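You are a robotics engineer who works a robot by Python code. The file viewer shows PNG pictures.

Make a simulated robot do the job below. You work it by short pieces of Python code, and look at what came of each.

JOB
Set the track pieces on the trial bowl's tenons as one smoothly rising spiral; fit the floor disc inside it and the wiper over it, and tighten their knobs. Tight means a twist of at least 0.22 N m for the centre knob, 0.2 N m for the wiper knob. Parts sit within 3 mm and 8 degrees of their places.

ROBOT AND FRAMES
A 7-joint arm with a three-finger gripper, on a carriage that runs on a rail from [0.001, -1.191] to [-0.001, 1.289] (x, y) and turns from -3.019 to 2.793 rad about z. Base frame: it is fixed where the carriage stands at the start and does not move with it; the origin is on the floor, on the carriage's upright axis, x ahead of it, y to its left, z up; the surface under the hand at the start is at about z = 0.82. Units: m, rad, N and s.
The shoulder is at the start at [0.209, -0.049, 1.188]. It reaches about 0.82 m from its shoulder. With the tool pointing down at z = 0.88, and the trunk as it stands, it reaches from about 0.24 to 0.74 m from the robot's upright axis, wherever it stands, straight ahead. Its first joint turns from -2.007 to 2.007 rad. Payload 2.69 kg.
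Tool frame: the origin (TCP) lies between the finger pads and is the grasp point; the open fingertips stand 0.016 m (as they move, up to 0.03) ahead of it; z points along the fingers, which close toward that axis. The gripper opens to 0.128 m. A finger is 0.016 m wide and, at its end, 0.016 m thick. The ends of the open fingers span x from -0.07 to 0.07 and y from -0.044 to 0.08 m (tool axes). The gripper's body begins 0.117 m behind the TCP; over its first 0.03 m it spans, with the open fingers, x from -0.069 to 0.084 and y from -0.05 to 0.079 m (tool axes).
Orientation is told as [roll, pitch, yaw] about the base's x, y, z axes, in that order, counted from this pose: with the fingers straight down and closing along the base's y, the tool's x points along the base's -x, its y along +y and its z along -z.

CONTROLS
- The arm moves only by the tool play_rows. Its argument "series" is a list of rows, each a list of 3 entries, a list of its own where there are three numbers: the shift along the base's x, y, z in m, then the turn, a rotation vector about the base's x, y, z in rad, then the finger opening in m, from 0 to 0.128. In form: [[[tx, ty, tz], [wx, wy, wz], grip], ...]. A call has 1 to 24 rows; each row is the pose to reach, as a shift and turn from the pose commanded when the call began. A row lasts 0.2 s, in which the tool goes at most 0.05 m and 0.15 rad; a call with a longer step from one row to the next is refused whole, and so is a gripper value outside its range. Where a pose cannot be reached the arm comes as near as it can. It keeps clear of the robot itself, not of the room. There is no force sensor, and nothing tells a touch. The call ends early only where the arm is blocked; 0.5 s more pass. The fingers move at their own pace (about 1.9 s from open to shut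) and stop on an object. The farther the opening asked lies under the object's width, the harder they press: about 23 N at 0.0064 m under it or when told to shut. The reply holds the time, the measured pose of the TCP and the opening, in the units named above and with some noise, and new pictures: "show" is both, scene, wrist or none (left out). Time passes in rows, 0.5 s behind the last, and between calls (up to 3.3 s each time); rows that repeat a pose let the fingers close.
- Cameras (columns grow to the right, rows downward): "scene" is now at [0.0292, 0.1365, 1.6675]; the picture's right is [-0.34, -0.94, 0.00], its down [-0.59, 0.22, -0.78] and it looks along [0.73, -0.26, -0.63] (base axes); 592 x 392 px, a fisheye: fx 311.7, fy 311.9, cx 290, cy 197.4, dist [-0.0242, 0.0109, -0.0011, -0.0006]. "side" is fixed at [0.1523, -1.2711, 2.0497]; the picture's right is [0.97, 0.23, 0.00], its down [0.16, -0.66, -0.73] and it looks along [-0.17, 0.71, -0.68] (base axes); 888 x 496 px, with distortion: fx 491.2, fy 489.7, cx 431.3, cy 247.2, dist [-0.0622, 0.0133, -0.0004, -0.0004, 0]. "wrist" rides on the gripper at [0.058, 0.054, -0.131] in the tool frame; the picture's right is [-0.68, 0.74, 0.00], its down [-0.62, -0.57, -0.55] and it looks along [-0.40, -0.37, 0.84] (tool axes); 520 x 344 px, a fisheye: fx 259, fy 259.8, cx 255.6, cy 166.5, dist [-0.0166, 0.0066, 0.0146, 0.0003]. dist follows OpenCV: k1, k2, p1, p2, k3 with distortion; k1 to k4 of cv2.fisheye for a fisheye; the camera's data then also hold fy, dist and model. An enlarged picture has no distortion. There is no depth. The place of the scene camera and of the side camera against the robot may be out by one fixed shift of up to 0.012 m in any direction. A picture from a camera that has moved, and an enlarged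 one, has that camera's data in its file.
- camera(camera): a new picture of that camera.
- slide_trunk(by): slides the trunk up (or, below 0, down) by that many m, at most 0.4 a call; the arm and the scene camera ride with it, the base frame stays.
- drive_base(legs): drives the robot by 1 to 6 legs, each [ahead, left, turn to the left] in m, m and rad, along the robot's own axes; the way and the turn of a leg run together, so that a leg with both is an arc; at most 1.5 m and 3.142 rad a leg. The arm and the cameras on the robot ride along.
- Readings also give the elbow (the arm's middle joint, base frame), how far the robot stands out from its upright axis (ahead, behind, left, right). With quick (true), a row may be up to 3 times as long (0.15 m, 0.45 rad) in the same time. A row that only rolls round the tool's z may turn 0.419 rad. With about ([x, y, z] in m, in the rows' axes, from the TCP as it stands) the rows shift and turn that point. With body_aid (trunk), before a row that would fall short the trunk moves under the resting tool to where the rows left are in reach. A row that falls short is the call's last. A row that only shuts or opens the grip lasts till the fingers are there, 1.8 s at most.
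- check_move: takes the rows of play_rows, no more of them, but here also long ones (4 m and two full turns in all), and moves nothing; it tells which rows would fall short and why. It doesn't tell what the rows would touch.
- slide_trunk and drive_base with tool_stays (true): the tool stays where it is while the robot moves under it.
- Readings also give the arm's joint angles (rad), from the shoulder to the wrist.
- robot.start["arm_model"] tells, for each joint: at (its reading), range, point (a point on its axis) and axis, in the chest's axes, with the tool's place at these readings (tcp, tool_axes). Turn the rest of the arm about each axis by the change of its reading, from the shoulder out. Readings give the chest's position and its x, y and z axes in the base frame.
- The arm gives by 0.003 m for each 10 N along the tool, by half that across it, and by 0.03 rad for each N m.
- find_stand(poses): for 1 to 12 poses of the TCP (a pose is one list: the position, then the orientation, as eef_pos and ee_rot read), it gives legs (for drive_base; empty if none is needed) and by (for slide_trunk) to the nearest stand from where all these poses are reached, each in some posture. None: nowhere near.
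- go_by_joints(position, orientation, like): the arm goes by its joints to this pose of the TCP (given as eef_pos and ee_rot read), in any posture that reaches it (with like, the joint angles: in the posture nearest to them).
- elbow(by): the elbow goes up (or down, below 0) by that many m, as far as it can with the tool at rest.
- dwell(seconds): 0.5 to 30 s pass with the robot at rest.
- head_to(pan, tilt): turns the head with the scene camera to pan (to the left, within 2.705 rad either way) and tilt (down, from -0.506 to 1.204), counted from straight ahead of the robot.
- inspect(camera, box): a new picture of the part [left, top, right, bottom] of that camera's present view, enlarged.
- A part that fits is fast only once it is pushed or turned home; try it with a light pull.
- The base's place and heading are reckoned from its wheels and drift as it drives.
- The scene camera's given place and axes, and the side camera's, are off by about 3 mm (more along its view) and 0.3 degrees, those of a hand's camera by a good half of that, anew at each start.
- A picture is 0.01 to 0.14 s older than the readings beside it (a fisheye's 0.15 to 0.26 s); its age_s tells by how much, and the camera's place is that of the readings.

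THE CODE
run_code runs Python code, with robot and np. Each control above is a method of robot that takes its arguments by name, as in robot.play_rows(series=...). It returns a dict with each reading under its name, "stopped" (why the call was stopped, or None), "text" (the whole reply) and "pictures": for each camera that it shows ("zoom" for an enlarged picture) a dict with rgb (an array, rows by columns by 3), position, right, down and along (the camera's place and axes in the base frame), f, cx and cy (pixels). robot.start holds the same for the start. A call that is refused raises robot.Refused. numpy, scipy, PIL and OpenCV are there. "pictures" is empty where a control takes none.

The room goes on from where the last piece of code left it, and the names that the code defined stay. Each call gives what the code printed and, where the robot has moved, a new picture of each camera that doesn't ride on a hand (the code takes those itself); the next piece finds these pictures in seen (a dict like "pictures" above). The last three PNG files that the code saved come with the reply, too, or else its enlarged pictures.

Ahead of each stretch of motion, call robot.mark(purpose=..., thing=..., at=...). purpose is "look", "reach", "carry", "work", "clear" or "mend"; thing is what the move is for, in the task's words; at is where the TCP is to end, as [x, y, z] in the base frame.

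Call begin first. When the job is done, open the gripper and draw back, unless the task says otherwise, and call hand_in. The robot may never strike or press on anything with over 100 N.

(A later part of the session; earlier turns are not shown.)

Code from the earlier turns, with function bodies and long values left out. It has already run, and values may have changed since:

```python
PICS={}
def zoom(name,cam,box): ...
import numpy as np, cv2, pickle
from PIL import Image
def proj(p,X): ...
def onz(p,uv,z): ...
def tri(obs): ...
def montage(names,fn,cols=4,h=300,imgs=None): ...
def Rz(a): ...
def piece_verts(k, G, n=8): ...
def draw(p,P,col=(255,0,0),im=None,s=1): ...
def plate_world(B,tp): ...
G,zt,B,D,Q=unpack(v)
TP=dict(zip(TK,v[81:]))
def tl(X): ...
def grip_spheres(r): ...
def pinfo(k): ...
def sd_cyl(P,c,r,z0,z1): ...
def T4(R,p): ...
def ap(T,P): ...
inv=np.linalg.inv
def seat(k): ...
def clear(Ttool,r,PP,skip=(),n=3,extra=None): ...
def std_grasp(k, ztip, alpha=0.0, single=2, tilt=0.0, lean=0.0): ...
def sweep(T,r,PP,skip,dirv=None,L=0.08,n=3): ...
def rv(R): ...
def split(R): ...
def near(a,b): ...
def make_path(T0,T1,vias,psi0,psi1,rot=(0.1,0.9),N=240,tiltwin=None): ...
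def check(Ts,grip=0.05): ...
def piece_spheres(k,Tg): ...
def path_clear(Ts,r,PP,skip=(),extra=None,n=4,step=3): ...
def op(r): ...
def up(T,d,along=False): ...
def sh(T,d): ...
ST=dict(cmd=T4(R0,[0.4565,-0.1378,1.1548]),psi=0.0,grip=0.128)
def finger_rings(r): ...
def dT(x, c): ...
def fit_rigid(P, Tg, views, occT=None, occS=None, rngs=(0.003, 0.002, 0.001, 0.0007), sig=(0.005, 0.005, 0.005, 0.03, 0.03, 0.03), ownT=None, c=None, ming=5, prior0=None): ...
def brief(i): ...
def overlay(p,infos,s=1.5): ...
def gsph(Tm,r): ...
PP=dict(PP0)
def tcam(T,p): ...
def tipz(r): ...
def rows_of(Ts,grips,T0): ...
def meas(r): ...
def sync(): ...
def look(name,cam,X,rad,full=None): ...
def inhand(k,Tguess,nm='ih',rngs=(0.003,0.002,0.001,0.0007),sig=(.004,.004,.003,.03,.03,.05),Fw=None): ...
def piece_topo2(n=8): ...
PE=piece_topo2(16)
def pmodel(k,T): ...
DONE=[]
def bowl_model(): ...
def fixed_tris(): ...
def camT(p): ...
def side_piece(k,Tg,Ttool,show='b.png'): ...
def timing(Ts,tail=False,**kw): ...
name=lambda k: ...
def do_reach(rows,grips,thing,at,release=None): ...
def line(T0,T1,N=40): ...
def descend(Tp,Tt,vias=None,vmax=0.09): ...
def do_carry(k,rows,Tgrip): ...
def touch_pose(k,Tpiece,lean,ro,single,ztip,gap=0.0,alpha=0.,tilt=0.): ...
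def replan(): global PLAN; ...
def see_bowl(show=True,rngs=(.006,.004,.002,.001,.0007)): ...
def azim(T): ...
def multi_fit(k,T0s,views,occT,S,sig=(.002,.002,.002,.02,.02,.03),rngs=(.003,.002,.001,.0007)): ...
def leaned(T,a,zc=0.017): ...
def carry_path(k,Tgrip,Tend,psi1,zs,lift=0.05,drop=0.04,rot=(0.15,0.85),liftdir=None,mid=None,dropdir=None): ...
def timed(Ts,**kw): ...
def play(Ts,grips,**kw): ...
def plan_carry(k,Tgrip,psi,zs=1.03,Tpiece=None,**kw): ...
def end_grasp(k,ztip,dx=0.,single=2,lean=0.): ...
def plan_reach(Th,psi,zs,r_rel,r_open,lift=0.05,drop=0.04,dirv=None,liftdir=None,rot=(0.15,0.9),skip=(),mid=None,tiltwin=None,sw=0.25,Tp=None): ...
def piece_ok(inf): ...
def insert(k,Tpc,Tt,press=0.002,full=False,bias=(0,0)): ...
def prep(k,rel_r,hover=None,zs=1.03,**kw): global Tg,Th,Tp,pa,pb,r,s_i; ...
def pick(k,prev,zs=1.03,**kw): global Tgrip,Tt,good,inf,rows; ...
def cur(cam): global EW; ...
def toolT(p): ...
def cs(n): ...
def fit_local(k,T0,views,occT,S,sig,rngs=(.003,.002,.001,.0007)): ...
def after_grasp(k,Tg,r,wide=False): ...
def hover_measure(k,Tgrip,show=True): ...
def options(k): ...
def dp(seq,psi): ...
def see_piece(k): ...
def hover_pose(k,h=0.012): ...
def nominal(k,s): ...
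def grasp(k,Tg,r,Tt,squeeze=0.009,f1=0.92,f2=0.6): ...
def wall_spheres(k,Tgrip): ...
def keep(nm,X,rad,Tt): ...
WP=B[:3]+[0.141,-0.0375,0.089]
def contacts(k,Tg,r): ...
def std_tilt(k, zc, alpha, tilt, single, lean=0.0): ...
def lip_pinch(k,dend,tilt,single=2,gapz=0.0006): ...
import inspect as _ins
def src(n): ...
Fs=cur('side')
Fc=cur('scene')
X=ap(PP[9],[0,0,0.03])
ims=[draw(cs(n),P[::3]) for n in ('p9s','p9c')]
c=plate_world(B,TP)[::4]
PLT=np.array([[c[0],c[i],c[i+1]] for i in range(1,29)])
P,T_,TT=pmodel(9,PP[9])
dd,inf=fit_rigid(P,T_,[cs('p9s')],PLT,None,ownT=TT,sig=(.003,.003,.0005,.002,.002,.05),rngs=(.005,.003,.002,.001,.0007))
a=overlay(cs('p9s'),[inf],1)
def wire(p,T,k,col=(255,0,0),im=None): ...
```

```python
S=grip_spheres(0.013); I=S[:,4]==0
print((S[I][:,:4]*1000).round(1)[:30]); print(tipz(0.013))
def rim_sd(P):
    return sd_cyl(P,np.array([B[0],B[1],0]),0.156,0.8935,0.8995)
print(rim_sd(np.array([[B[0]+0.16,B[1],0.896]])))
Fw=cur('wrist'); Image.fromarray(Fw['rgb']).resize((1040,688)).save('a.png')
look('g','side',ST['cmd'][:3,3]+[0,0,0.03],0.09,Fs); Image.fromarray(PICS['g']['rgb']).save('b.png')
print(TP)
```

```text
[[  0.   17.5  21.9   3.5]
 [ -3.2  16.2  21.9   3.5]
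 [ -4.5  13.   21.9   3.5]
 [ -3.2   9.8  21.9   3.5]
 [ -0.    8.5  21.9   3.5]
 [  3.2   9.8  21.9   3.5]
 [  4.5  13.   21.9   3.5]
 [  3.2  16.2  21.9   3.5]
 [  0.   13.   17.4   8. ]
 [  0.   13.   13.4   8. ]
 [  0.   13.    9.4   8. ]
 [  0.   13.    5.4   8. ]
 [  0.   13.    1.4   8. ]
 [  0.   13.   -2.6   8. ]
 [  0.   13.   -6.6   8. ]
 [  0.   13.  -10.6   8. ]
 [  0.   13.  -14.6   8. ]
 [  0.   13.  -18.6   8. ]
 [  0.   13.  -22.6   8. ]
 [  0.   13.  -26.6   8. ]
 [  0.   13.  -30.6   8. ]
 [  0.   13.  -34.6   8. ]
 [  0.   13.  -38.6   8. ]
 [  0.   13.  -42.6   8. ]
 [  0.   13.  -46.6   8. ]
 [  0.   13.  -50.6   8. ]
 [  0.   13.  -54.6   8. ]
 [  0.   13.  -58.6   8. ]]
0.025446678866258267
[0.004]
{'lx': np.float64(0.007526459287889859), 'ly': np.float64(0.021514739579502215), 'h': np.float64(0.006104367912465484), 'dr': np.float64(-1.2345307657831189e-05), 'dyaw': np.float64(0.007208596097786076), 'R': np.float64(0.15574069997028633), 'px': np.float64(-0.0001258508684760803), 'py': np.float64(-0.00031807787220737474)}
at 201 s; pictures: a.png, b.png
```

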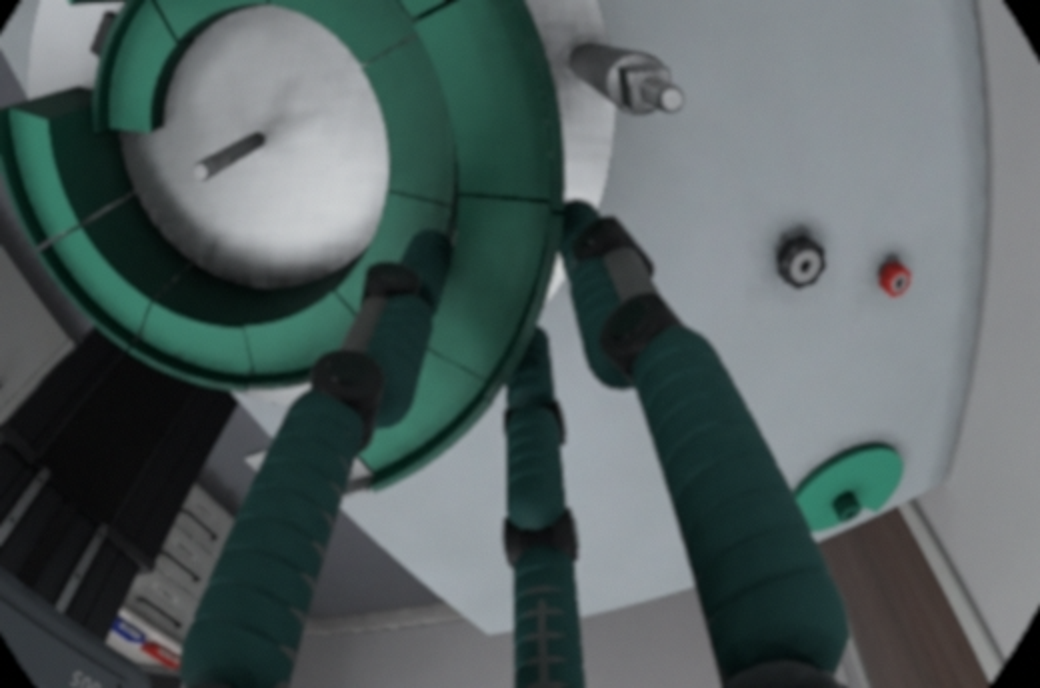

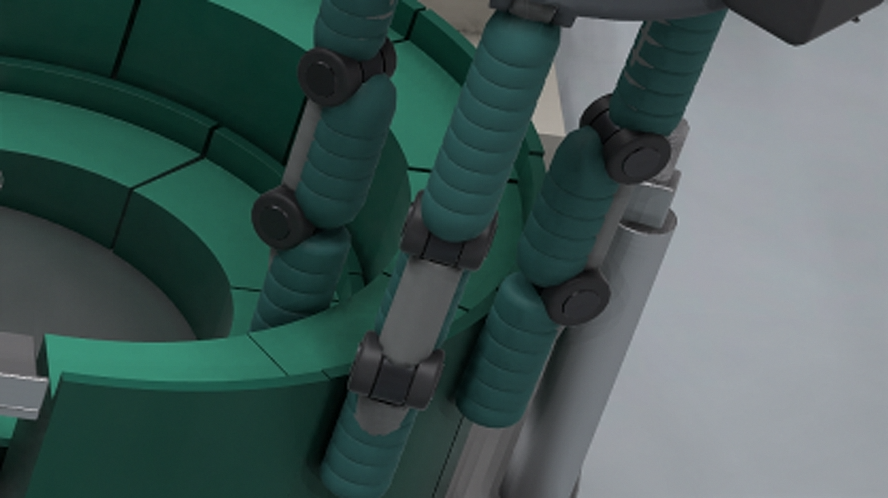

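```python
def rimclear(T,r,L=0.0):
    S=grip_spheres(r); out=[]
    best=(9,None)
    for d in np.linspace(0,L,9 if L else 1):
        Pw=ap(up(T,d,True),S[:,:3]); dd=rim_sd(Pw)-S[:,3]; j=dd.argmin()
        if dd[j]<best[0]: best=(dd[j],(S[j,:4]*1000).round(0),round(d*1000))
    return round(best[0]*1000,1),best[1],best[2]
for dend in (0.004,0.006):
  for tilt in (15,25,35,45):
    Tg,r=lip_pinch(9,dend,np.radians(tilt))
    Tp=PP[9]@Tg
    print(dend,tilt,'closed',rimclear(Tp,r),'open2',rimclear(Tp,r+0.002,0.06), contacts(9,Tg,r), np.degrees(split(Tp[:3,:3])[0]) if np.isscalar(split(Tp[:3,:3])[0]) else split(Tp[:3,:3]))
```

```text
0.004 15 closed (np.float64(2.8), array([ 0., 11.,  5.,  8.]), 0) open2 (np.float64(0.9), array([ 0., 13.,  6.,  8.]), 0) [(np.float64(-0.0), 28, 60), (np.float64(0.1), 34, 60), (np.float64(6.2), 42, 52)] (array([ 0.2289,  0.127 , -0.    ]), np.float64(-0.5408254217944383))
0.004 25 closed (np.float64(4.2), array([ 0., 11.,  5.,  8.]), 0) open2 (np.float64(2.2), array([ 0., 13., 14.,  8.]), 8) [(np.float64(0.0), 30, 60), (np.float64(0.2), 31, 57), (np.float64(6.1), 42, 51)] (array([ 0.3816,  0.2116, -0.    ]), np.float64(-0.5408254217944383))
0.004 35 closed (np.float64(5.7), array([ 0., 11.,  9.,  8.]), 0) open2 (np.float64(3.5), array([ 0., 18., 22.,  4.]), 15) [(np.float64(0.1), 29, 57), (np.float64(0.2), 32, 57), (np.float64(5.5), 41, 50)] (array([ 0.5342,  0.2963, -0.    ]), np.float64(-0.5408254217944383))
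0.004 45 closed (np.float64(6.8), array([ 0., 11.,  9.,  8.]), 0) open2 (np.float64(4.9), array([ 0., 13., 10.,  8.]), 0) [(np.float64(0.1), 29, 58), (np.float64(0.2), 33, 58), (np.float64(4.6), 40, 49)] (array([ 0.6868,  0.3809, -0.    ]), np.float64(-0.5408254217944382))
0.006 15 closed (np.float64(2.1), array([ 0., 11.,  5.,  8.]), 0) open2 (np.float64(0.2), array([ 0., 13.,  6.,  8.]), 0) [(np.float64(-0.0), 27, 60), (np.float64(0.1), 32, 60), (np.float64(4.2), 40, 52)] (array([ 0.2311,  0.123 , -0.    ]), np.float64(-0.5582827355008401))
0.006 25 closed (np.float64(3.6), array([ 0., 11.,  5.,  8.]), 0) open2 (np.float64(1.5), array([ 0., 13., 14.,  8.]), 8) [(np.float64(0.0), 28, 60), (np.float64(0.2), 29, 57), (np.float64(4.1), 40, 51)] (array([ 0.3852,  0.2049, -0.    ]), np.float64(-0.5582827355008402))
0.006 35 closed (np.float64(5.0), array([ 0., 11.,  9.,  8.]), 0) open2 (np.float64(2.9), array([ 0., 18., 22.,  4.]), 15) [(np.float64(0.1), 29, 61), (np.float64(0.2), 30, 57), (np.float64(3.5), 39, 50)] (array([ 0.5393,  0.2869, -0.    ]), np.float64(-0.55828273550084))
0.006 45 closed (np.float64(6.2), array([ 0., 11.,  9.,  8.]), 0) open2 (np.float64(4.3), array([ 0., 13., 10.,  8.]), 0) [(np.float64(0.1), 30, 61), (np.float64(0.2), 31, 58), (np.float64(2.6), 38, 49)] (array([ 0.6934,  0.3689, -0.    ]), np.float64(-0.5582827355008401))
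at 201 s; pictures: none, as the robot has not moved
```

```python
TgL,rL=lip_pinch(9,0.0065,np.radians(30),2,0.0003); TpL=PP[9]@TgL
psiL=split(TpL[:3,:3])[1]; print(np.degrees(psiL),rL,op(rL),TpL[:3,3])
print('rim',rimclear(TpL,rL),rimclear(TpL,rL+0.0022,0.06))
ThL=up(TpL,0.04,True)
rows,grips,good=plan_reach(ThL,psiL,1.03,0.0289+0.004,rL+0.0022,lift=0.05,drop=0.03,dirv=-TpL[:3,2],Tp=TpL,sw=0.3)
print(good,np.round(grips,4))
for ang in (225,232,240):
  for L in (0.05,0.056,0.062):
    dv=L*np.array([np.cos(np.radians(ang)),np.sin(np.radians(ang)),0]); P2=dict(PP) if isinstance(PP,dict) else list(PP); P2[9]=sh(PP[9],dv)
    Tg,r=std_grasp(9,0.036,0,2); Tp=P2[9]@Tg
    V=ap(P2[9],piece_verts(9,G,16)); wd=np.linalg.norm(V[:,None,:2]-np.array([[0.3666,0.0855],[0.353,0.0853],[0.3393,0.0852],[.323,.07]])[None],axis=2).min()
    print(ang,L,'rim',rimclear(Tp,r+0.006,0.06),'wiper',round(wd*1000),'xmin',V[:,0].min().round(3))
print(check([Tp]), np.degrees(split(Tp[:3,:3])[1]))
```

```text
-32.23730211846977 0.011275532781888156 0.006551065563776312 [0.364  0.1392 0.893 ]
rim (np.float64(4.2), array([ 0., 11.,  5.,  8.]), 0) (np.float64(1.9), array([ 0., 13., 14.,  8.]), 8)
clear [(3.2, 'p14', 0.05), (5.7, 'p13', 0.0), (5.9, 'p15', 0.05), (13.4, 'plate', 1.0)] 
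 mid [(13.4, 'plate', 1.0), (25.2, 'chute', 0.47), (26.5, 'p15', 0.42)]
13 every row is in reach
True [0.0498 0.0498 0.0498 0.011  0.011  0.011  0.011  0.011  0.011  0.011  0.011  0.011  0.011 ]
225 0.05 rim (np.float64(3.1), array([-40., -18., -16.,   7.]), 0) wiper 33 xmin 0.306
225 0.056 rim (np.float64(9.1), array([-40., -18., -16.,   7.]), 0) wiper 32 xmin 0.301
225 0.062 rim (np.float64(15.0), array([-40., -18., -16.,   7.]), 0) wiper 31 xmin 0.297
232 0.05 rim (np.float64(3.3), array([-40., -18., -16.,   7.]), 0) wiper 27 xmin 0.31
232 0.056 rim (np.float64(9.3), array([-40., -18., -16.,   7.]), 0) wiper 25 xmin 0.306
232 0.062 rim (np.float64(15.3), array([-40., -18., -16.,   7.]), 0) wiper 24 xmin 0.303
240 0.05 rim (np.float64(2.9), array([-40., -18., -16.,   7.]), 0) wiper 22 xmin 0.316
240 0.056 rim (np.float64(8.9), array([-40., -18., -16.,   7.]), 0) wiper 18 xmin 0.313
240 0.062 rim (np.float64(14.8), array([-40., -18., -16.,   7.]), 0) wiper 15 xmin 0.31
every row is in reach 44.38182682246046
at 201 s; pictures: scene, side
```

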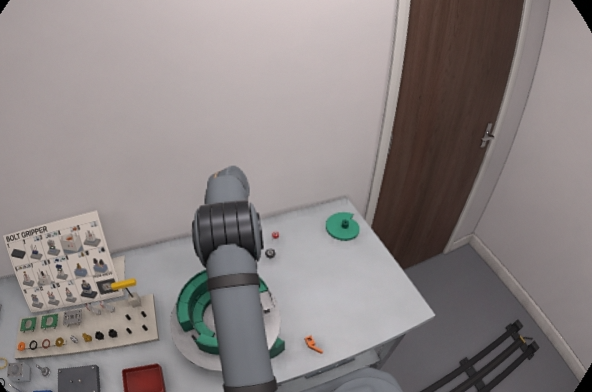

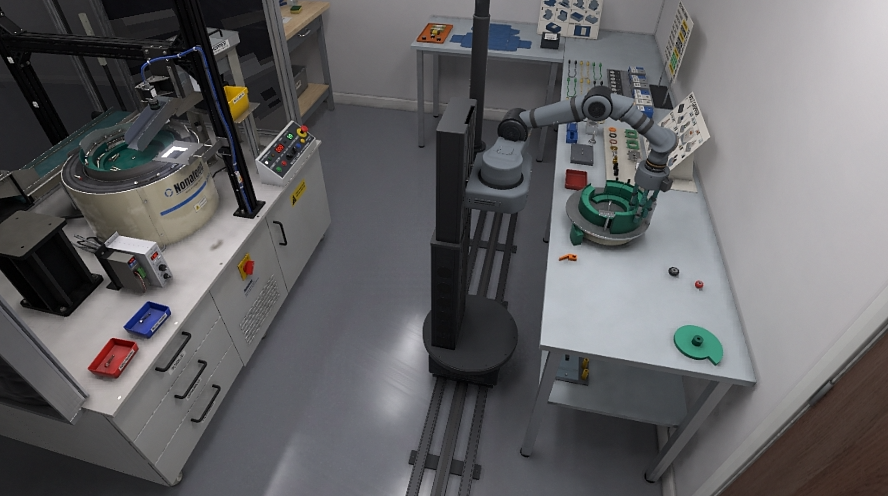

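```python
print([round(T[2,3]-ST['cmd'][2,3],3) for T in rows])
grips=list(grips); grips[3]=grips[0]
rr=do_reach(rows,grips,name(9),TpL[:3,3],release=name(14))
print(rr['stopped'],rr['opening'],rr['eef_pos'],ThL[:3,3])
Tt,inf=see_piece(9)
print('true-cmd',((Tt[:3,3]-ST['cmd'][:3,3])*1000).round(2),(rv(Tt[:3,:3]@ST['cmd'][:3,:3].T)*1000).round(1))
Fw=cur('wrist'); Image.fromarray(Fw['rgb']).resize((1040,688)).save('b.png')
```

```text
[np.float64(0.01), np.float64(0.029), np.float64(0.06), np.float64(0.065), np.float64(0.062), np.float64(0.057), np.float64(0.05), np.float64(0.038), np.float64(0.017), np.float64(-0.02), np.float64(-0.044), np.float64(-0.052), np.float64(-0.053)]
t 201.8 rows 1 err mm [ 0.06  0.38 -0.27] mrad [ 2.  -1.8 -9.8] open 0.0497 q [-1.431, 1.593, 0.951, 1.133, -0.344, 1.248, 0.764] chest 1.207
t 204.7 rows 13 err mm [-0.48  0.31  1.99] mrad [ 3.5  6.6 -6.4] open 0.0104 q [-1.239, 1.939, 0.981, 1.517, -0.182, 1.36, -0.649] chest 1.2052
None 0.0104 [0.3696, 0.1191, 0.9296] [0.3733 0.1215 0.9276]
piece 9 vis 91 good 29 med 0.05 x [-0.81, -1.22, 0.03, 0.15, 0.15, 1.09] sd [0.17, 0.19, 0.79, 2.98, 2.99, 4.72]
true-cmd [ 0.74  1.21 -0.02] [-0.1 -0.1 -1.1]
at 205 s; pictures: scene, side, a.png, b.png
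```

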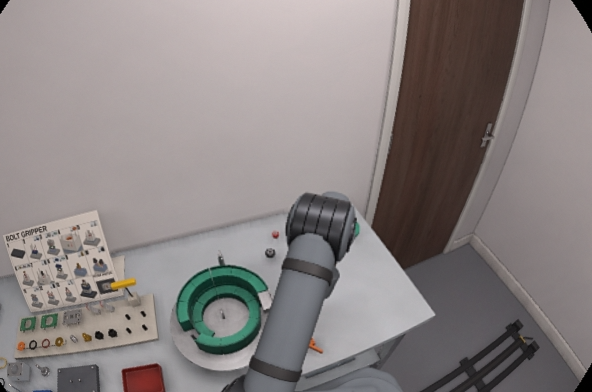

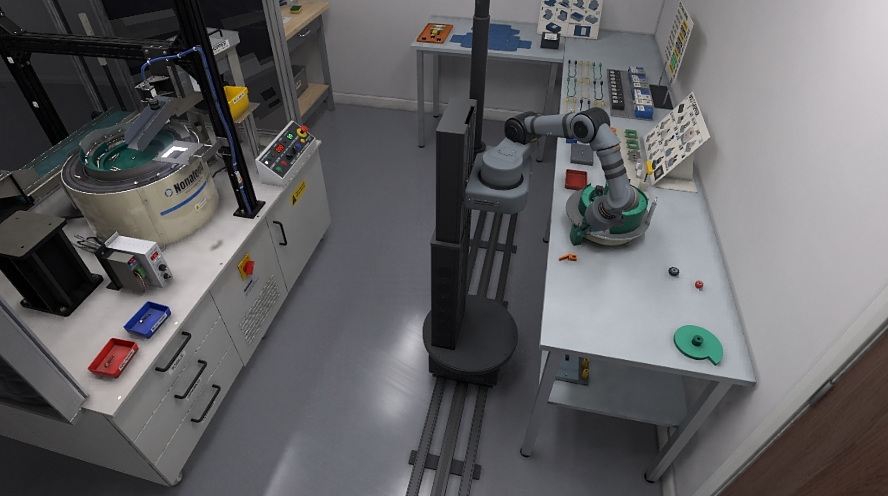

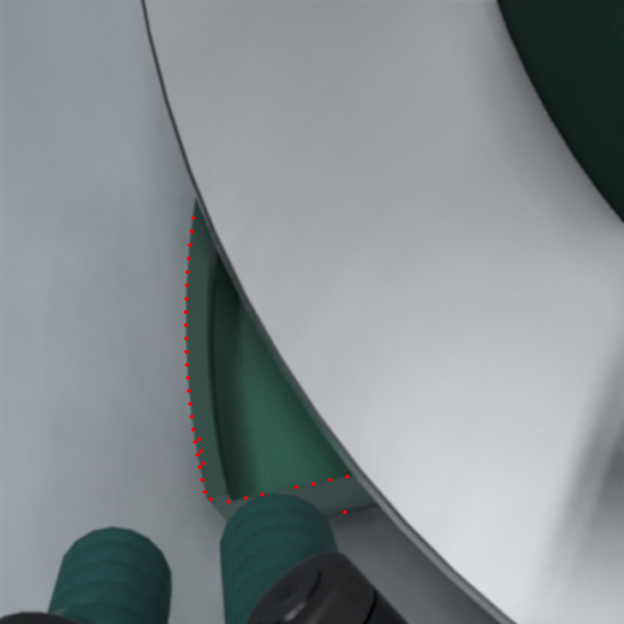

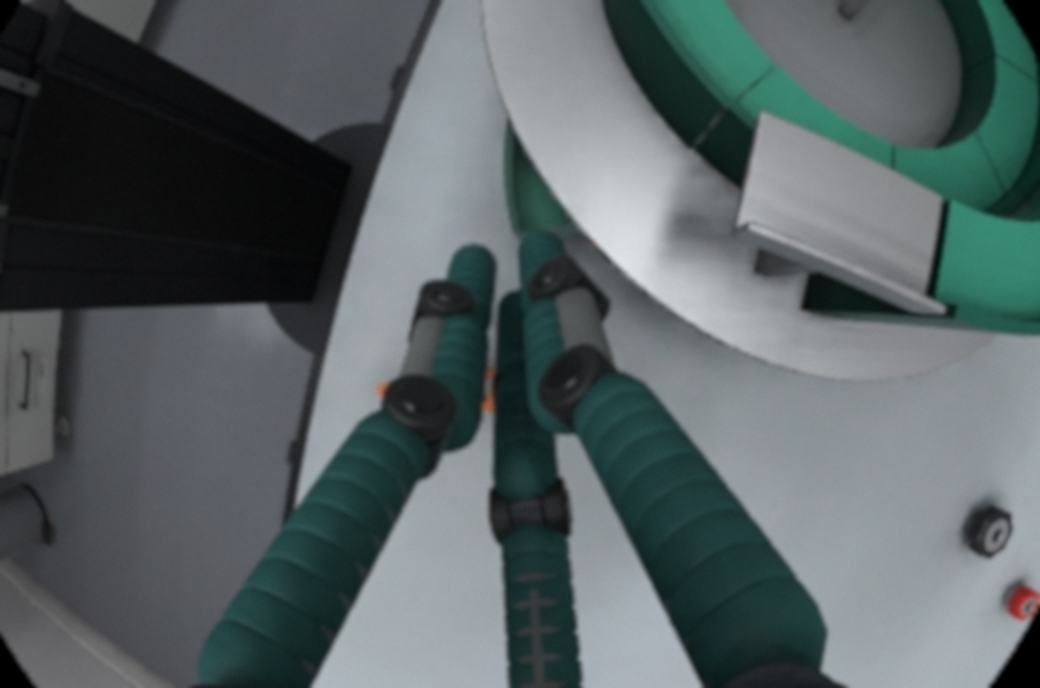

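```python
Tt_p=Tt.copy()
Fw=cur('wrist'); Tm=toolT(Fw); rc=ST['r']['opening']/2+0.008; S=gsph(Tm,rc)
for j,bxx in enumerate(([220,0,370,140],[300,0,450,150],[370,40,520,200])): zoom('bw%d'%j,'wrist',bxx)['cam']='wrist'
vw=[cs('bw%d'%j) for j in range(3)]; P,T,own=bowl_model()
ms_=[pmodel(j,PP[j]) for j in DONE]; P=np.vstack([P]+[m[0][::3] for m in ms_]); T=np.vstack([T]+[m[1][::3] for m in ms_]); own=np.vstack([own]+[m[2] for m in ms_])
dB,infB=fit_rigid(P,T,vw,fixed_tris(),S,ownT=own,c=Tm[:3,3],ming=9,sig=(.004,.004,.003,.008,.008,.008),rngs=(.004,.002,.001,.0007))
Tb=inv(dB)@Tm; print(brief(infB)); print('true-cmd',((Tb[:3,3]-ST['cmd'][:3,3])*1000).round(2),(rv(Tb[:3,:3]@ST['cmd'][:3,:3].T)*1000).round(1))
look('g','side',ap(PP[9],[0.01,0.03,0.07]),0.04,Fs); ps=cs('g')
im=draw(ps,ap(Tb,finger_rings(rc)))
montage(['bw0','bw1','bw2','g'],'a.png',cols=2,h=560,imgs=[overlay(q,[infB],1) for q in vw]+[np.asarray(im)])
# piece again from the bowl-based tool pose
p=tcam(inv(dB),cs('ih')); P,T_,TT=pmodel(9,PP[9])
dd,inf=fit_rigid(P,T_,[p],PLT,gsph(Tb,rc),ownT=TT,sig=(.003,.003,.0003,.001,.001,.006),rngs=(.003,.002,.001,.0007)); print(brief(inf))
```

```text
vis 275 good 189 med 0.12 x [1.92, 0.65, -2.63, 2.02, -7.29, 4.02] sd [0.14, 0.1, 0.26, 1.38, 1.3, 0.95]
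true-cmd [-1.9  -0.64  2.64] [-2.   7.3 -4. ]
vis 82 good 62 med 0.05 x [-0.11, -0.07, -0.01, 0.03, 0.08, -0.01] sd [0.09, 0.16, 0.3, 1.0, 1.0, 3.93]
at 205 s; pictures: a.png
```

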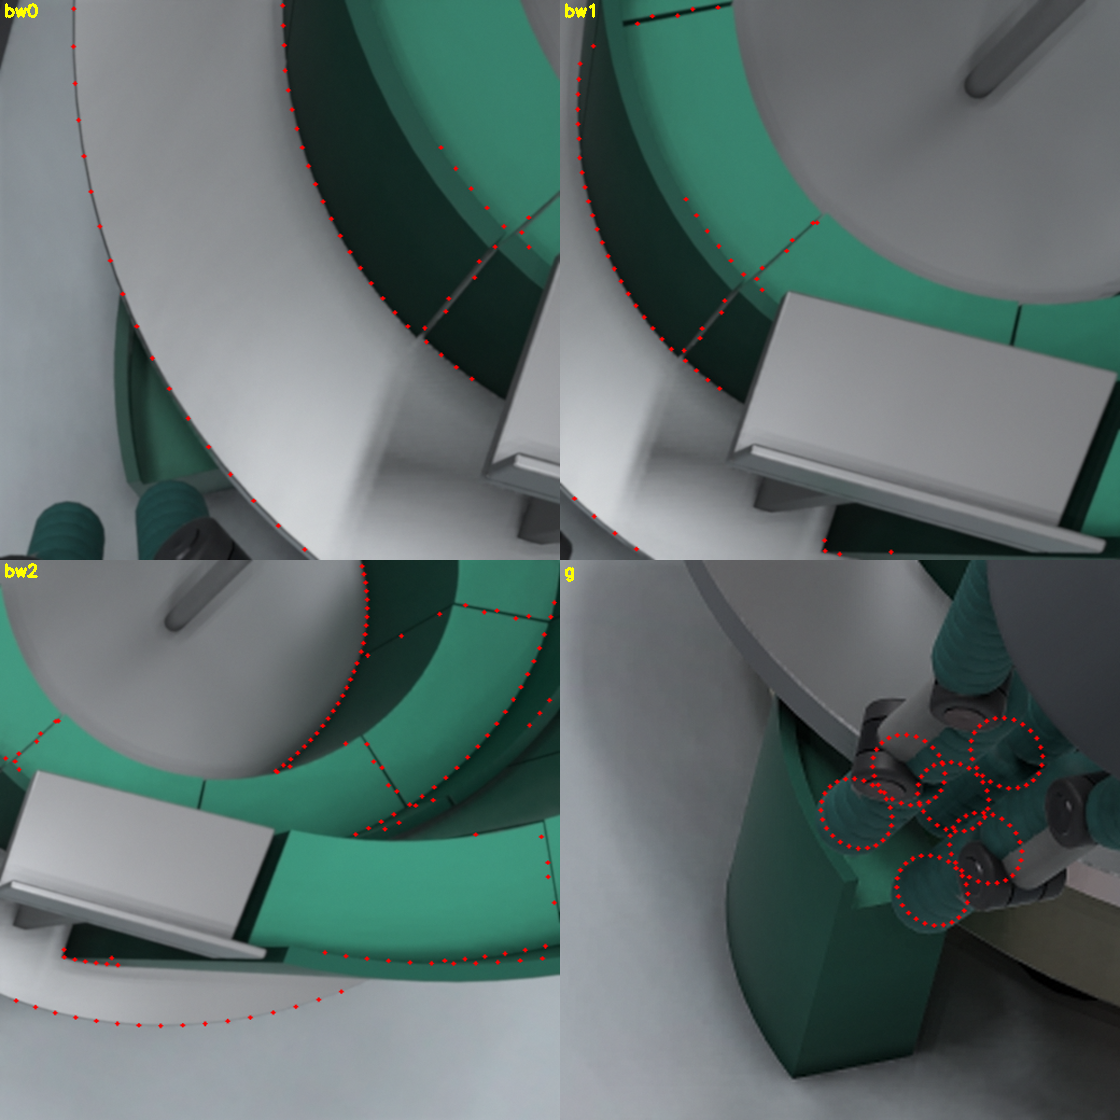

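```python
d=-TpL[:3,2]; h=(Tb[:3,3]-TpL[:3,3])@d; print(h)
Ts,rows=descend(TpL,Tb,[TpL[:3,3]+d*h*0.9,TpL[:3,3]+d*h*0.6,TpL[:3,3]+d*h*0.3],vmax=0.06)
print(len(rows),path_clear(Ts,ST['r']['opening']/2+0.008,PP,n=3,step=2))
robot.mark(purpose='reach',thing=name(9),at=TpL[:3,3].tolist())
rr=play(rows+[rows[-1]],[ST['grip']]*len(rows)+[0.0])
print(rr['stopped'],rr['opening'])
Fw=cur('wrist'); Tm=toolT(Fw); rc=ST['r']['opening']/2+0.008
look('ih','wrist',ap(PP[9],[0.005,0.01,0.055]),0.04,Fw); p=cs('ih'); P,T_,TT=pmodel(9,PP[9])
dd,inf=fit_rigid(P,T_,[p],PLT,gsph(Tm,rc),ownT=TT,sig=(.002,.002,.0005,.01,.01,.02),rngs=(.003,.002,.001,.0007)); print(brief(inf))
Fs=cur('side'); look('g','side',ap(PP[9],[0.01,0.03,0.04]),0.04,Fs); ps=cs('g')
d2,inf2=fit_rigid(P,T_,[ps],PLT,gsph(Tm,rc),ownT=TT,sig=(.002,.002,.0005,.02,.02,.02),rngs=(.003,.002,.001,.0007)); print(brief(inf2))
montage(['ih','g'],'a.png',cols=2,h=600,imgs=[overlay(p,[inf],1),np.asarray(draw(ps,ap(Tm,finger_rings(rc)),(255,255,0),overlay(ps,[inf2],1)))])
```

```text
0.042126910601265055
5 [(0.7, 'p9', 1.0), (1.9, 'plate', 0.95), (25.7, 'chute', 1.0)]
t 206.9 rows 6 err mm [ 1.07 -1.53  0.93] mrad [ 7.6 -4.8 -1.7] open 0.0063 q [-1.299, 1.972, 1.049, 1.553, -0.098, 1.223, -0.627] chest 1.2047
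None 0.0063
vis 54 good 49 med 0.06 x [-0.14, -0.26, -0.03, 0.03, 0.29, -0.84] sd [0.23, 0.44, 0.5, 9.83, 8.84, 7.75]
vis 98 good 79 med 0.03 x [-0.24, -0.02, -0.01, 0.25, 0.32, -3.2] sd [0.1, 0.58, 0.48, 12.24, 2.21, 3.32]
at 207 s; pictures: scene, side, a.png
```

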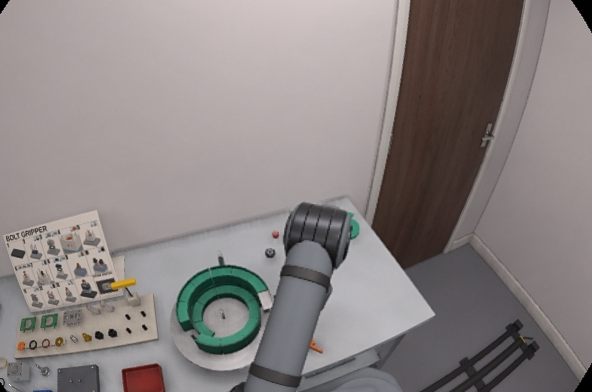

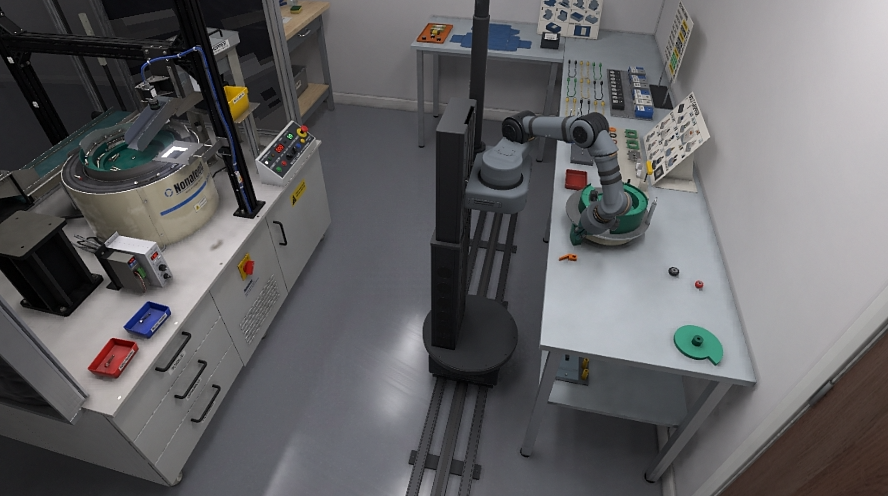

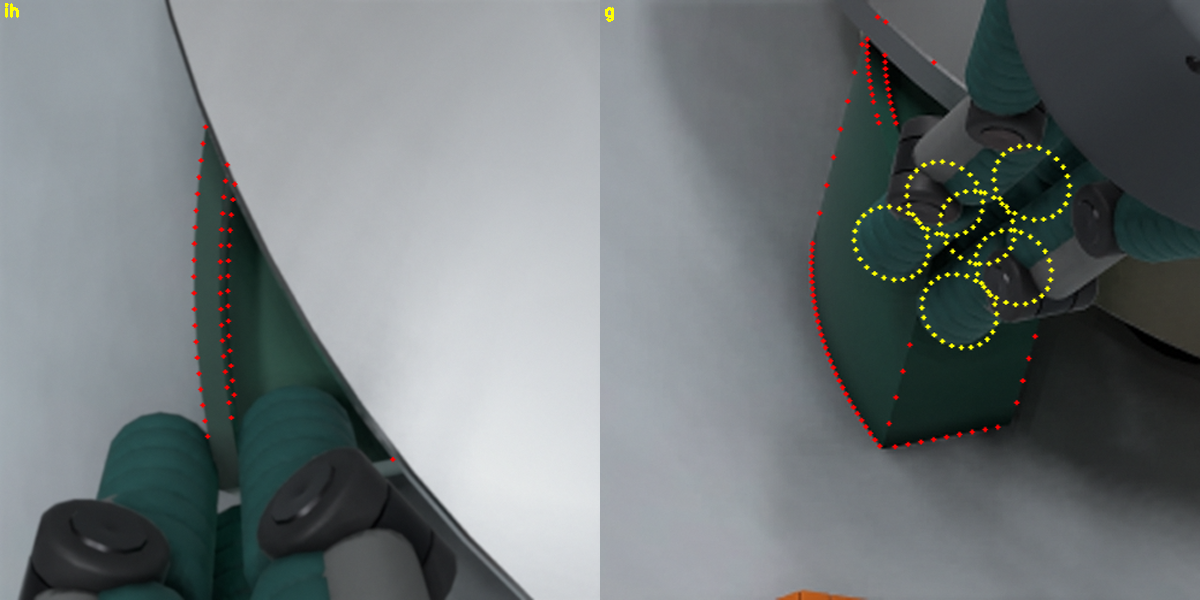

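```python
dv=0.058*np.array([np.cos(np.radians(229)),np.sin(np.radians(229)),0]); T0=ST['cmd'].copy()
prof=[(0.0,0.0015),(0.08,0.002),(0.26,0.002),(0.5,0.002),(0.74,0.002),(0.92,0.002),(1,0.0012),(1,0.0)]
rows=[sh(T0,dv*a+[0,0,z]) for a,z in prof]; print(check(rows))
robot.mark(purpose='carry',thing=name(9),at=rows[-1][:3,3].tolist())
rr=play(rows,0.0); print(rr['stopped'],rr['opening'])
PP9_old=PP[9].copy(); PP[9]=sh(PP[9],dv)
Fw=cur('wrist'); Tm=toolT(Fw); rc=ST['r']['opening']/2+0.008
look('ih','wrist',ap(PP[9],[0.0,0.0,0.055]),0.05,Fw); p=cs('ih'); P,T_,TT=pmodel(9,PP[9])
dd,inf=fit_rigid(P,T_,[p],PLT,gsph(Tm,rc),ownT=TT,sig=(.002,.002,.0005,.02,.02,.04),rngs=(.004,.003,.002,.001,.0007)); print(brief(inf))
Fs=cur('side'); look('g','side',ap(PP[9],[0.0,0.01,0.04]),0.045,Fs); ps=cs('g')
d2,inf2=fit_rigid(P,T_,[ps],PLT,gsph(Tm,rc),ownT=TT,sig=(.002,.002,.0005,.02,.02,.04),rngs=(.004,.003,.002,.001,.0007)); print(brief(inf2))
montage(['ih','g'],'a.png',cols=2,h=600,imgs=[overlay(p,[inf],1),np.asarray(draw(ps,ap(Tm,finger_rings(rc)),(255,255,0),overlay(ps,[inf2],1)))])
```

```text
every row is in reach
t 208.8 rows 8 err mm [0.38 0.98 1.61] mrad [ 8.8 -4.3 -2.1] open 0.0063 q [-1.244, 2.068, 1.054, 1.585, -0.171, 1.203, -0.714] chest 1.2104
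None 0.0063
vis 145 good 135 med 0.06 x [-0.4, -0.66, -0.52, -7.54, 5.21, 7.22] sd [0.1, 0.25, 0.38, 15.62, 4.92, 2.63]
vis 98 good 92 med 0.04 x [-0.93, 1.24, 0.07, 0.5, -3.79, 7.16] sd [0.09, 0.57, 0.47, 10.81, 2.17, 3.51]
at 209 s; pictures: scene, side, a.png
```

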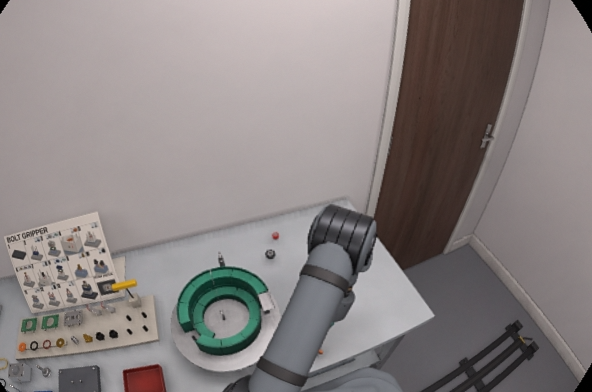

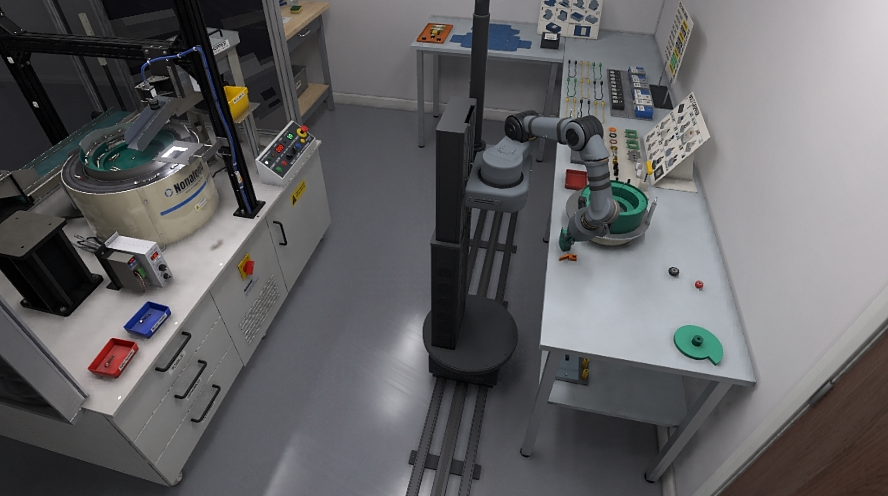

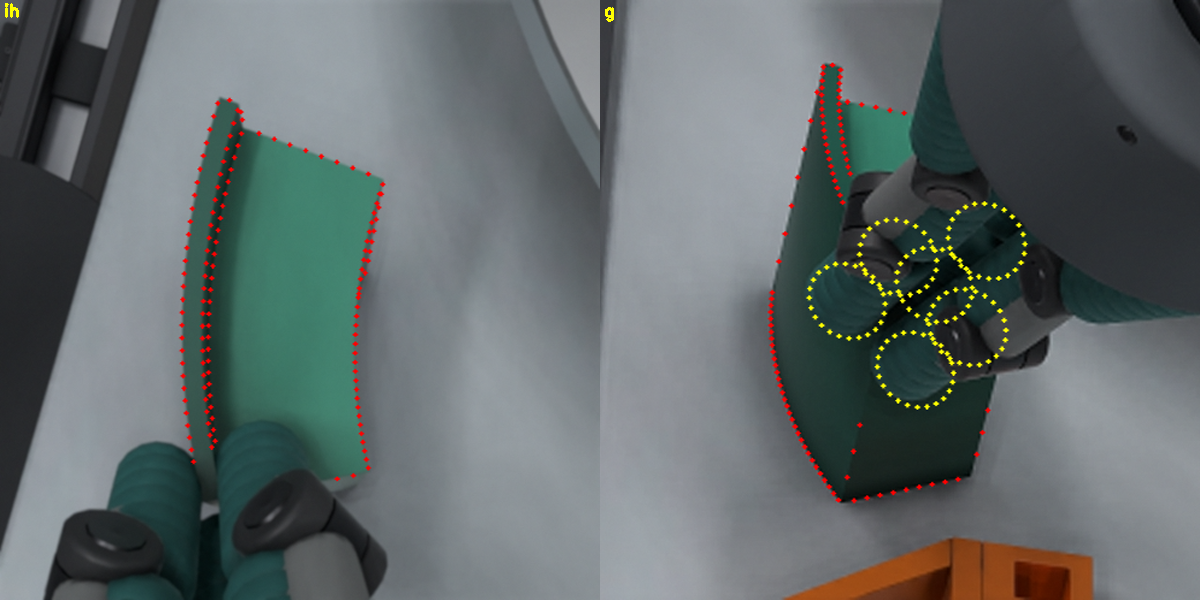

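```python
Tn=d2@PP[9]; PP[9]=T4(Rz(np.arctan2(Tn[1,0],Tn[0,0])),[Tn[0,3],Tn[1,3],zt]); print(PP[9][:3,3])
k=9
for zt_ in (0.034,0.036,0.038):
    Tg,r=std_grasp(9,zt_,0,2)
    print(zt_,r,'pick',sweep(PP[9]@Tg,r+0.006,PP,(k,)),'\n place',sweep(seat(k)@Tg,r+0.004,PP,(k,('t',k))),'\n hover',clear(hover_pose(k)@Tg,r,PP,(k,),extra=piece_spheres(k,Tg),n=4))
print(inv(seat(9))@hover_pose(9))
Tg,r=std_grasp(9,0.035,0,2); Tp=PP[9]@Tg; Th=up(Tp,0.042); pa=split(Tp[:3,:3])[1]
T0=ST['cmd']; p0=T0[:3,3]; d0=-T0[:3,2]
Ts,_=make_path(T0,Th,[p0+d0*0.02,p0+d0*0.03+[0,0,0.008],Th[:3,3]+[0,0,0.012]],ST['psi'],pa,rot=(0.18,0.97))
uu=np.linspace(0,1,len(Ts)); rs=np.interp(uu,[0,0.25,0.8,1],[rL+0.003,rL+0.003,r+0.006,r+0.006])
print(path_clear(Ts[2:],rs[2:],PP,(),n=4,step=2)); print(path_clear(Ts[70:],rs[70:],PP,(),n=4,step=2))
rows,u=timed(Ts,tail=True,vmax=0.2,v_start=0.08,zone=0.01); print(len(rows),check(rows+[Tp]),u.round(2))
```

```text
[0.3201 0.1402 0.821 ]
0.034 0.02875008678998732 pick [(10.6, 'plate'), (26.3, 'wip2'), (34.0, 'table')] 
 place [(5.6, 'p8'), (6.6, 'p10'), (11.4, 'p0')] 
 hover [(4.8, 'p8'), (5.0, 'p10'), (6.0, 't9'), (12.0, 'plate')]
0.036 0.02875008678998732 pick [(10.7, 'plate'), (27.9, 'wip2'), (36.0, 'table')] 
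 place [(5.6, 'p8'), (6.6, 'p10'), (13.4, 'p0')] 
 hover [(4.8, 'p8'), (5.0, 'p10'), (6.0, 't9'), (12.0, 'plate')]
0.038 0.02875008678998732 pick [(11.0, 'plate'), (29.6, 'wip2'), (38.0, 'table')] 
 place [(5.6, 'p8'), (6.6, 'p10'), (15.4, 'p0')] 
 hover [(4.8, 'p8'), (5.0, 'p10'), (6.0, 't9'), (12.0, 'plate')]
[[1.    0.    0.    0.014]
 [0.    1.    0.    0.   ]
 [0.    0.    1.    0.012]
 [0.    0.    0.    1.   ]]
[(1.5, 'p9', 0.0), (19.4, 'plate', 1.0), (27.2, 'wip2', 0.0), (28.1, 'wip', 0.0)]
[(16.1, 'p9', 1.0), (19.4, 'plate', 1.0), (48.4, 'wip', 0.0), (48.5, 'wip2', 0.0)]
14 every row is in reach [0.12 0.28 0.37 0.43 0.49 0.54 0.59 0.64 0.69 0.75 0.82 0.91 1.   1.  ]
at 209 s; pictures: scene, side
```

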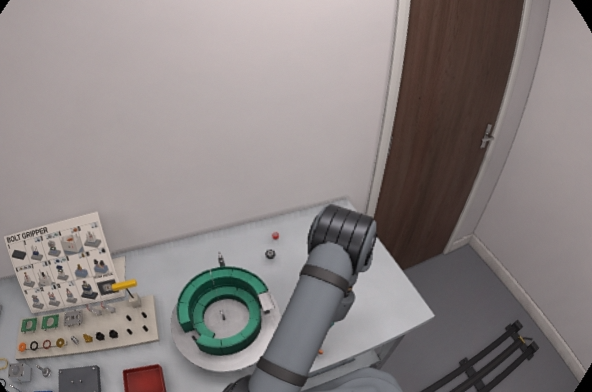

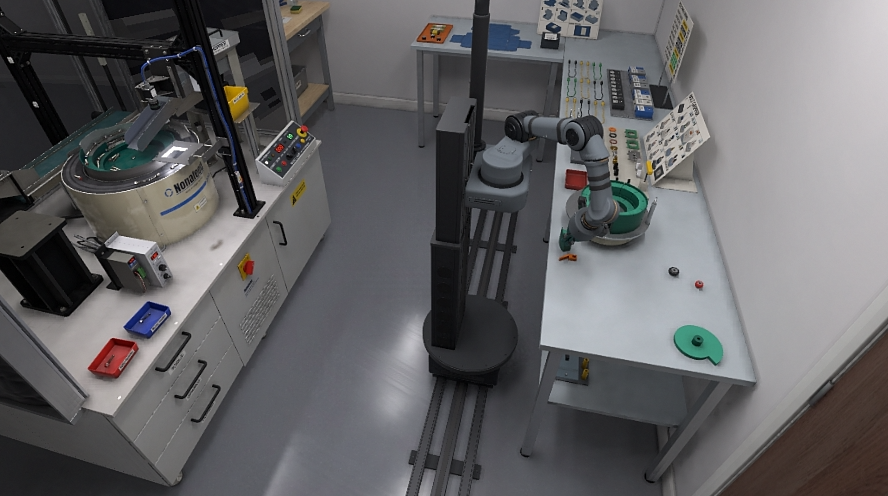

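```python
grips=[op(rL+0.003) if i<3 else op(r+0.006) for i in range(len(rows))]
rr=do_reach(rows,grips,name(9),Tp[:3,3],release=name(9)); print(rr['stopped'],ST['psi'])
Tt,inf=see_piece(9)
print('true-cmd',((Tt[:3,3]-ST['cmd'][:3,3])*1000).round(2),(rv(Tt[:3,:3]@ST['cmd'][:3,:3].T)*1000).round(1))
Tb,dB=see_bowl(show=False)
print(piece_ok(inf))
```

```text
t 209.4 rows 1 err mm [ 0.17 -0.42  0.5 ] mrad [ 6.5 -3.  -4.8] open 0.0127 q [-1.243, 2.068, 1.054, 1.585, -0.175, 1.201, -0.709] chest 1.2102
t 212.4 rows 14 err mm [ 2.62  0.82 -1.55] mrad [7.8 4.7 1.7] open 0.0528 q [-1.511, 2.037, 0.595, 2.293, -0.066, 0.305, -1.4] chest 1.2015
None 0.7817717884482285
piece 9 vis 123 good 104 med 0.10 x [0.65, 0.98, -0.19, -1.58, -0.78, 15.07] sd [0.22, 0.16, 0.48, 2.73, 1.95, 3.37]
true-cmd [-0.63 -1.01  0.19] [  1.6   0.8 -15.1]
bowl vis 184 good 107 med 0.15 x [-0.41, 0.23, -0.52, -7.2, -3.63, 4.33] sd [0.21, 0.1, 0.12, 0.97, 1.29, 2.91] | true-cmd [-0.13  0.24  0.01] [ 7.2  3.6 -4.3]
True
at 212 s; pictures: scene, side, a.png
```

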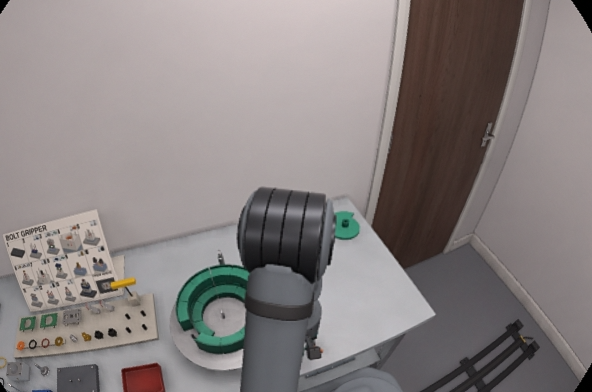

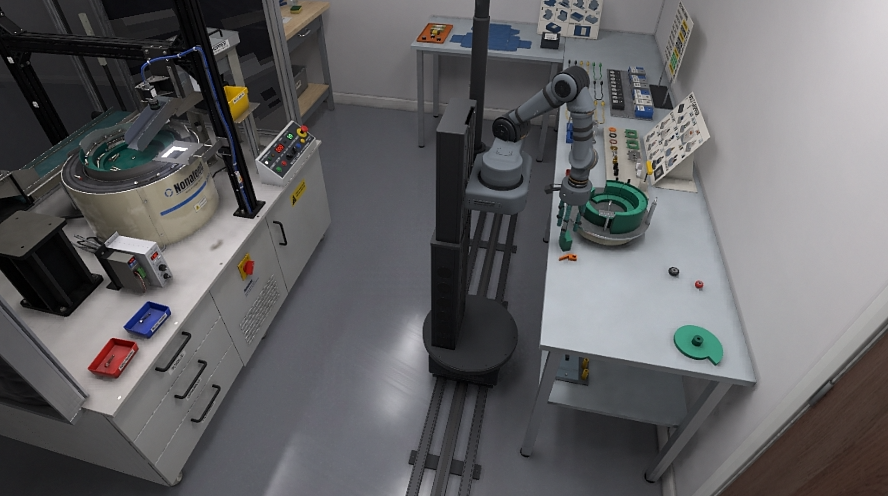

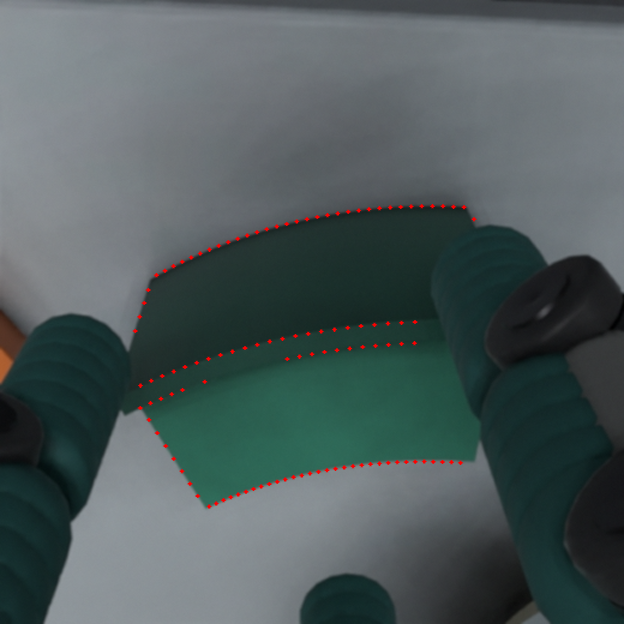

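```python
Tt2=dT(np.r_[0,0,0,0.005,0.0028,0],ap(PP[9],[0,0,0.045]))@Tt
Tgrip,inf=grasp(9,Tg,r,Tt2)
S_=seat(9); Tend=S_@T4(np.eye(3),[0.015,0,0.012])@Tgrip; T0=ST['cmd']; p0=T0[:3,3]; offz=Tend[2,3]-0.9115
pol=lambda rr_,a,z: np.array([B[0]+rr_*np.cos(np.radians(a)),B[1]+rr_*np.sin(np.radians(a)),z+offz])
a9=np.degrees(np.arctan2(Tend[1,3]-B[1],Tend[0,3]-B[0])); print(a9,np.hypot(Tend[1,3]-B[1],Tend[0,3]-B[0]))
vias=[p0+[0,0,0.05],p0+[0,0,0.105],pol(0.185,195,0.94),pol(0.175,160,0.94),pol(0.17,128,0.935),pol(0.15,a9+1,0.92),pol(0.135,a9,0.915)]
pb=near(split(Tend[:3,:3])[1],ST['psi']); print(np.degrees(pb))
Ts,_=make_path(T0,Tend,vias,ST['psi'],pb,rot=(0.25,0.85)); rc=ST['r']['opening']/2+0.008; ex=wall_spheres(9,Tgrip)
print(path_clear(Ts[3:],rc,PP,(9,),ex,n=5,step=2)); print(path_clear(Ts[60:-25],rc,PP,(9,),ex,n=4,step=2))
rows,u=timed(Ts,tail=True,v_end=0.05,zone=0.01,v_start=0.1,vmax=0.24); print(len(rows),check(rows))
```

```text
descent [(4.1, 'p9', 0.44), (10.6, 'plate', 1.0), (27.1, 'wip2', 1.0)]
t 214.8 rows 6 err mm [ 1.52  1.56 -0.95] mrad [-2.2 -1.  12.7] open 0.0407 q [-1.527, 2.04, 0.744, 2.276, -0.063, 0.141, -1.318] chest 1.2015
opening 0.0407 expected 0.0415 | in hand vis 82 good 82 med 0.02 x [-0.11, 0.04, 0.94, -0.74, 0.19, -3.07] sd [0.2, 0.31, 0.37, 6.66, 2.13, 6.44]
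114.20083960711197 0.12241020991395424
-32.95055991295872
[(5.1, 'p8', 1.0), (5.3, 'p10', 1.0), (6.0, 't9', 1.0), (6.6, 'table', 0.0), (12.0, 'plate', 1.0)]
[(14.5, 'p8', 0.96), (26.0, 'p7', 0.52), (27.4, 'plate', 0.0), (34.9, 't9', 1.0)]
19 every row is in reach
at 215 s; pictures: scene, side, a.png
```

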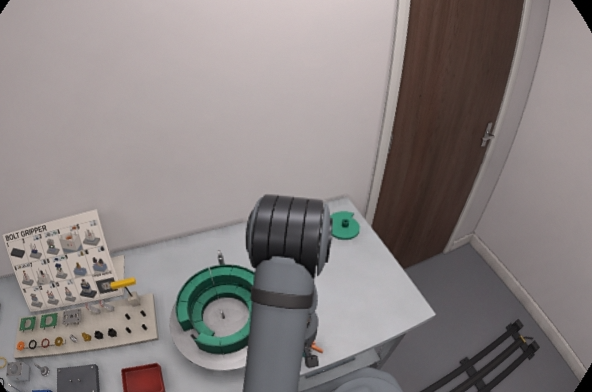

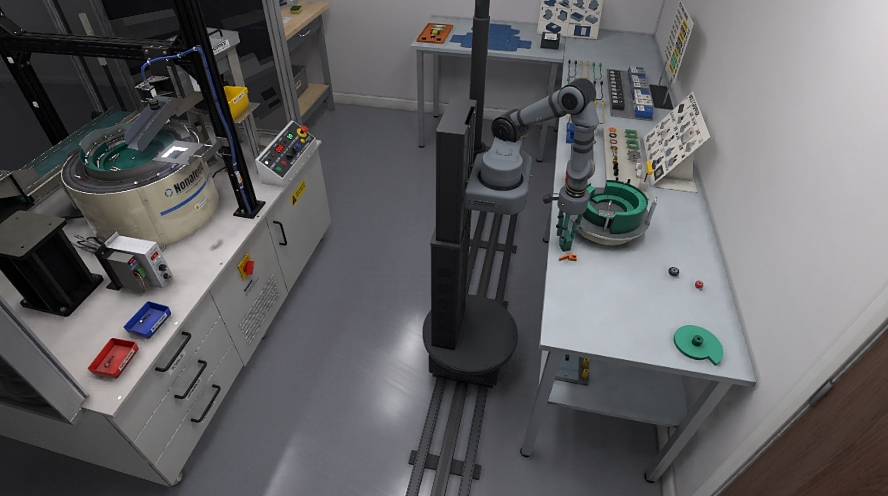

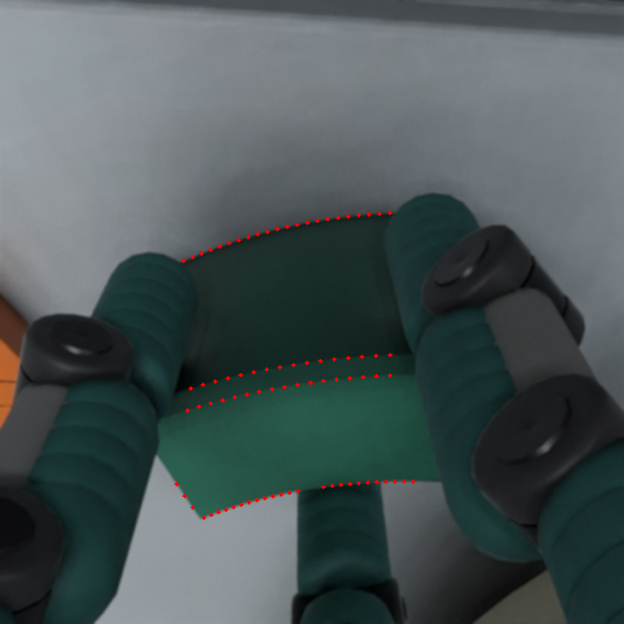

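```python
Tpc,Tt,inf,infB=do_carry(9,rows,Tgrip)
```

```text
t 219.1 rows 19 err mm [ 0.35  2.25 -1.45] mrad [ 0.6  4.1 17.6] open 0.0407 q [-1.529, 1.196, 0.632, 1.845, -0.199, 0.778, 0.682] chest 1.2015
piece vis 83 good 76 med 0.04 x [0.08, 0.07, 0.21, 1.72, -1.95, 2.86] sd [0.23, 0.32, 0.43, 9.72, 2.41, 7.13]
bowl  vis 301 good 176 med 0.23 x [-0.55, -1.96, 1.62, -0.51, -4.68, -15.67] sd [0.18, 0.11, 0.17, 0.98, 1.09, 1.76]
wrist: in seat mm [16.73 -0.94 10.62] mrad [ 5.8 -4.3 18.5]
side : in seat mm [17.08 -0.26 10.77] mrad [ 2.8 -2.6 18.6] vis 133 good 133
at 219 s; pictures: scene, side, a.png
```

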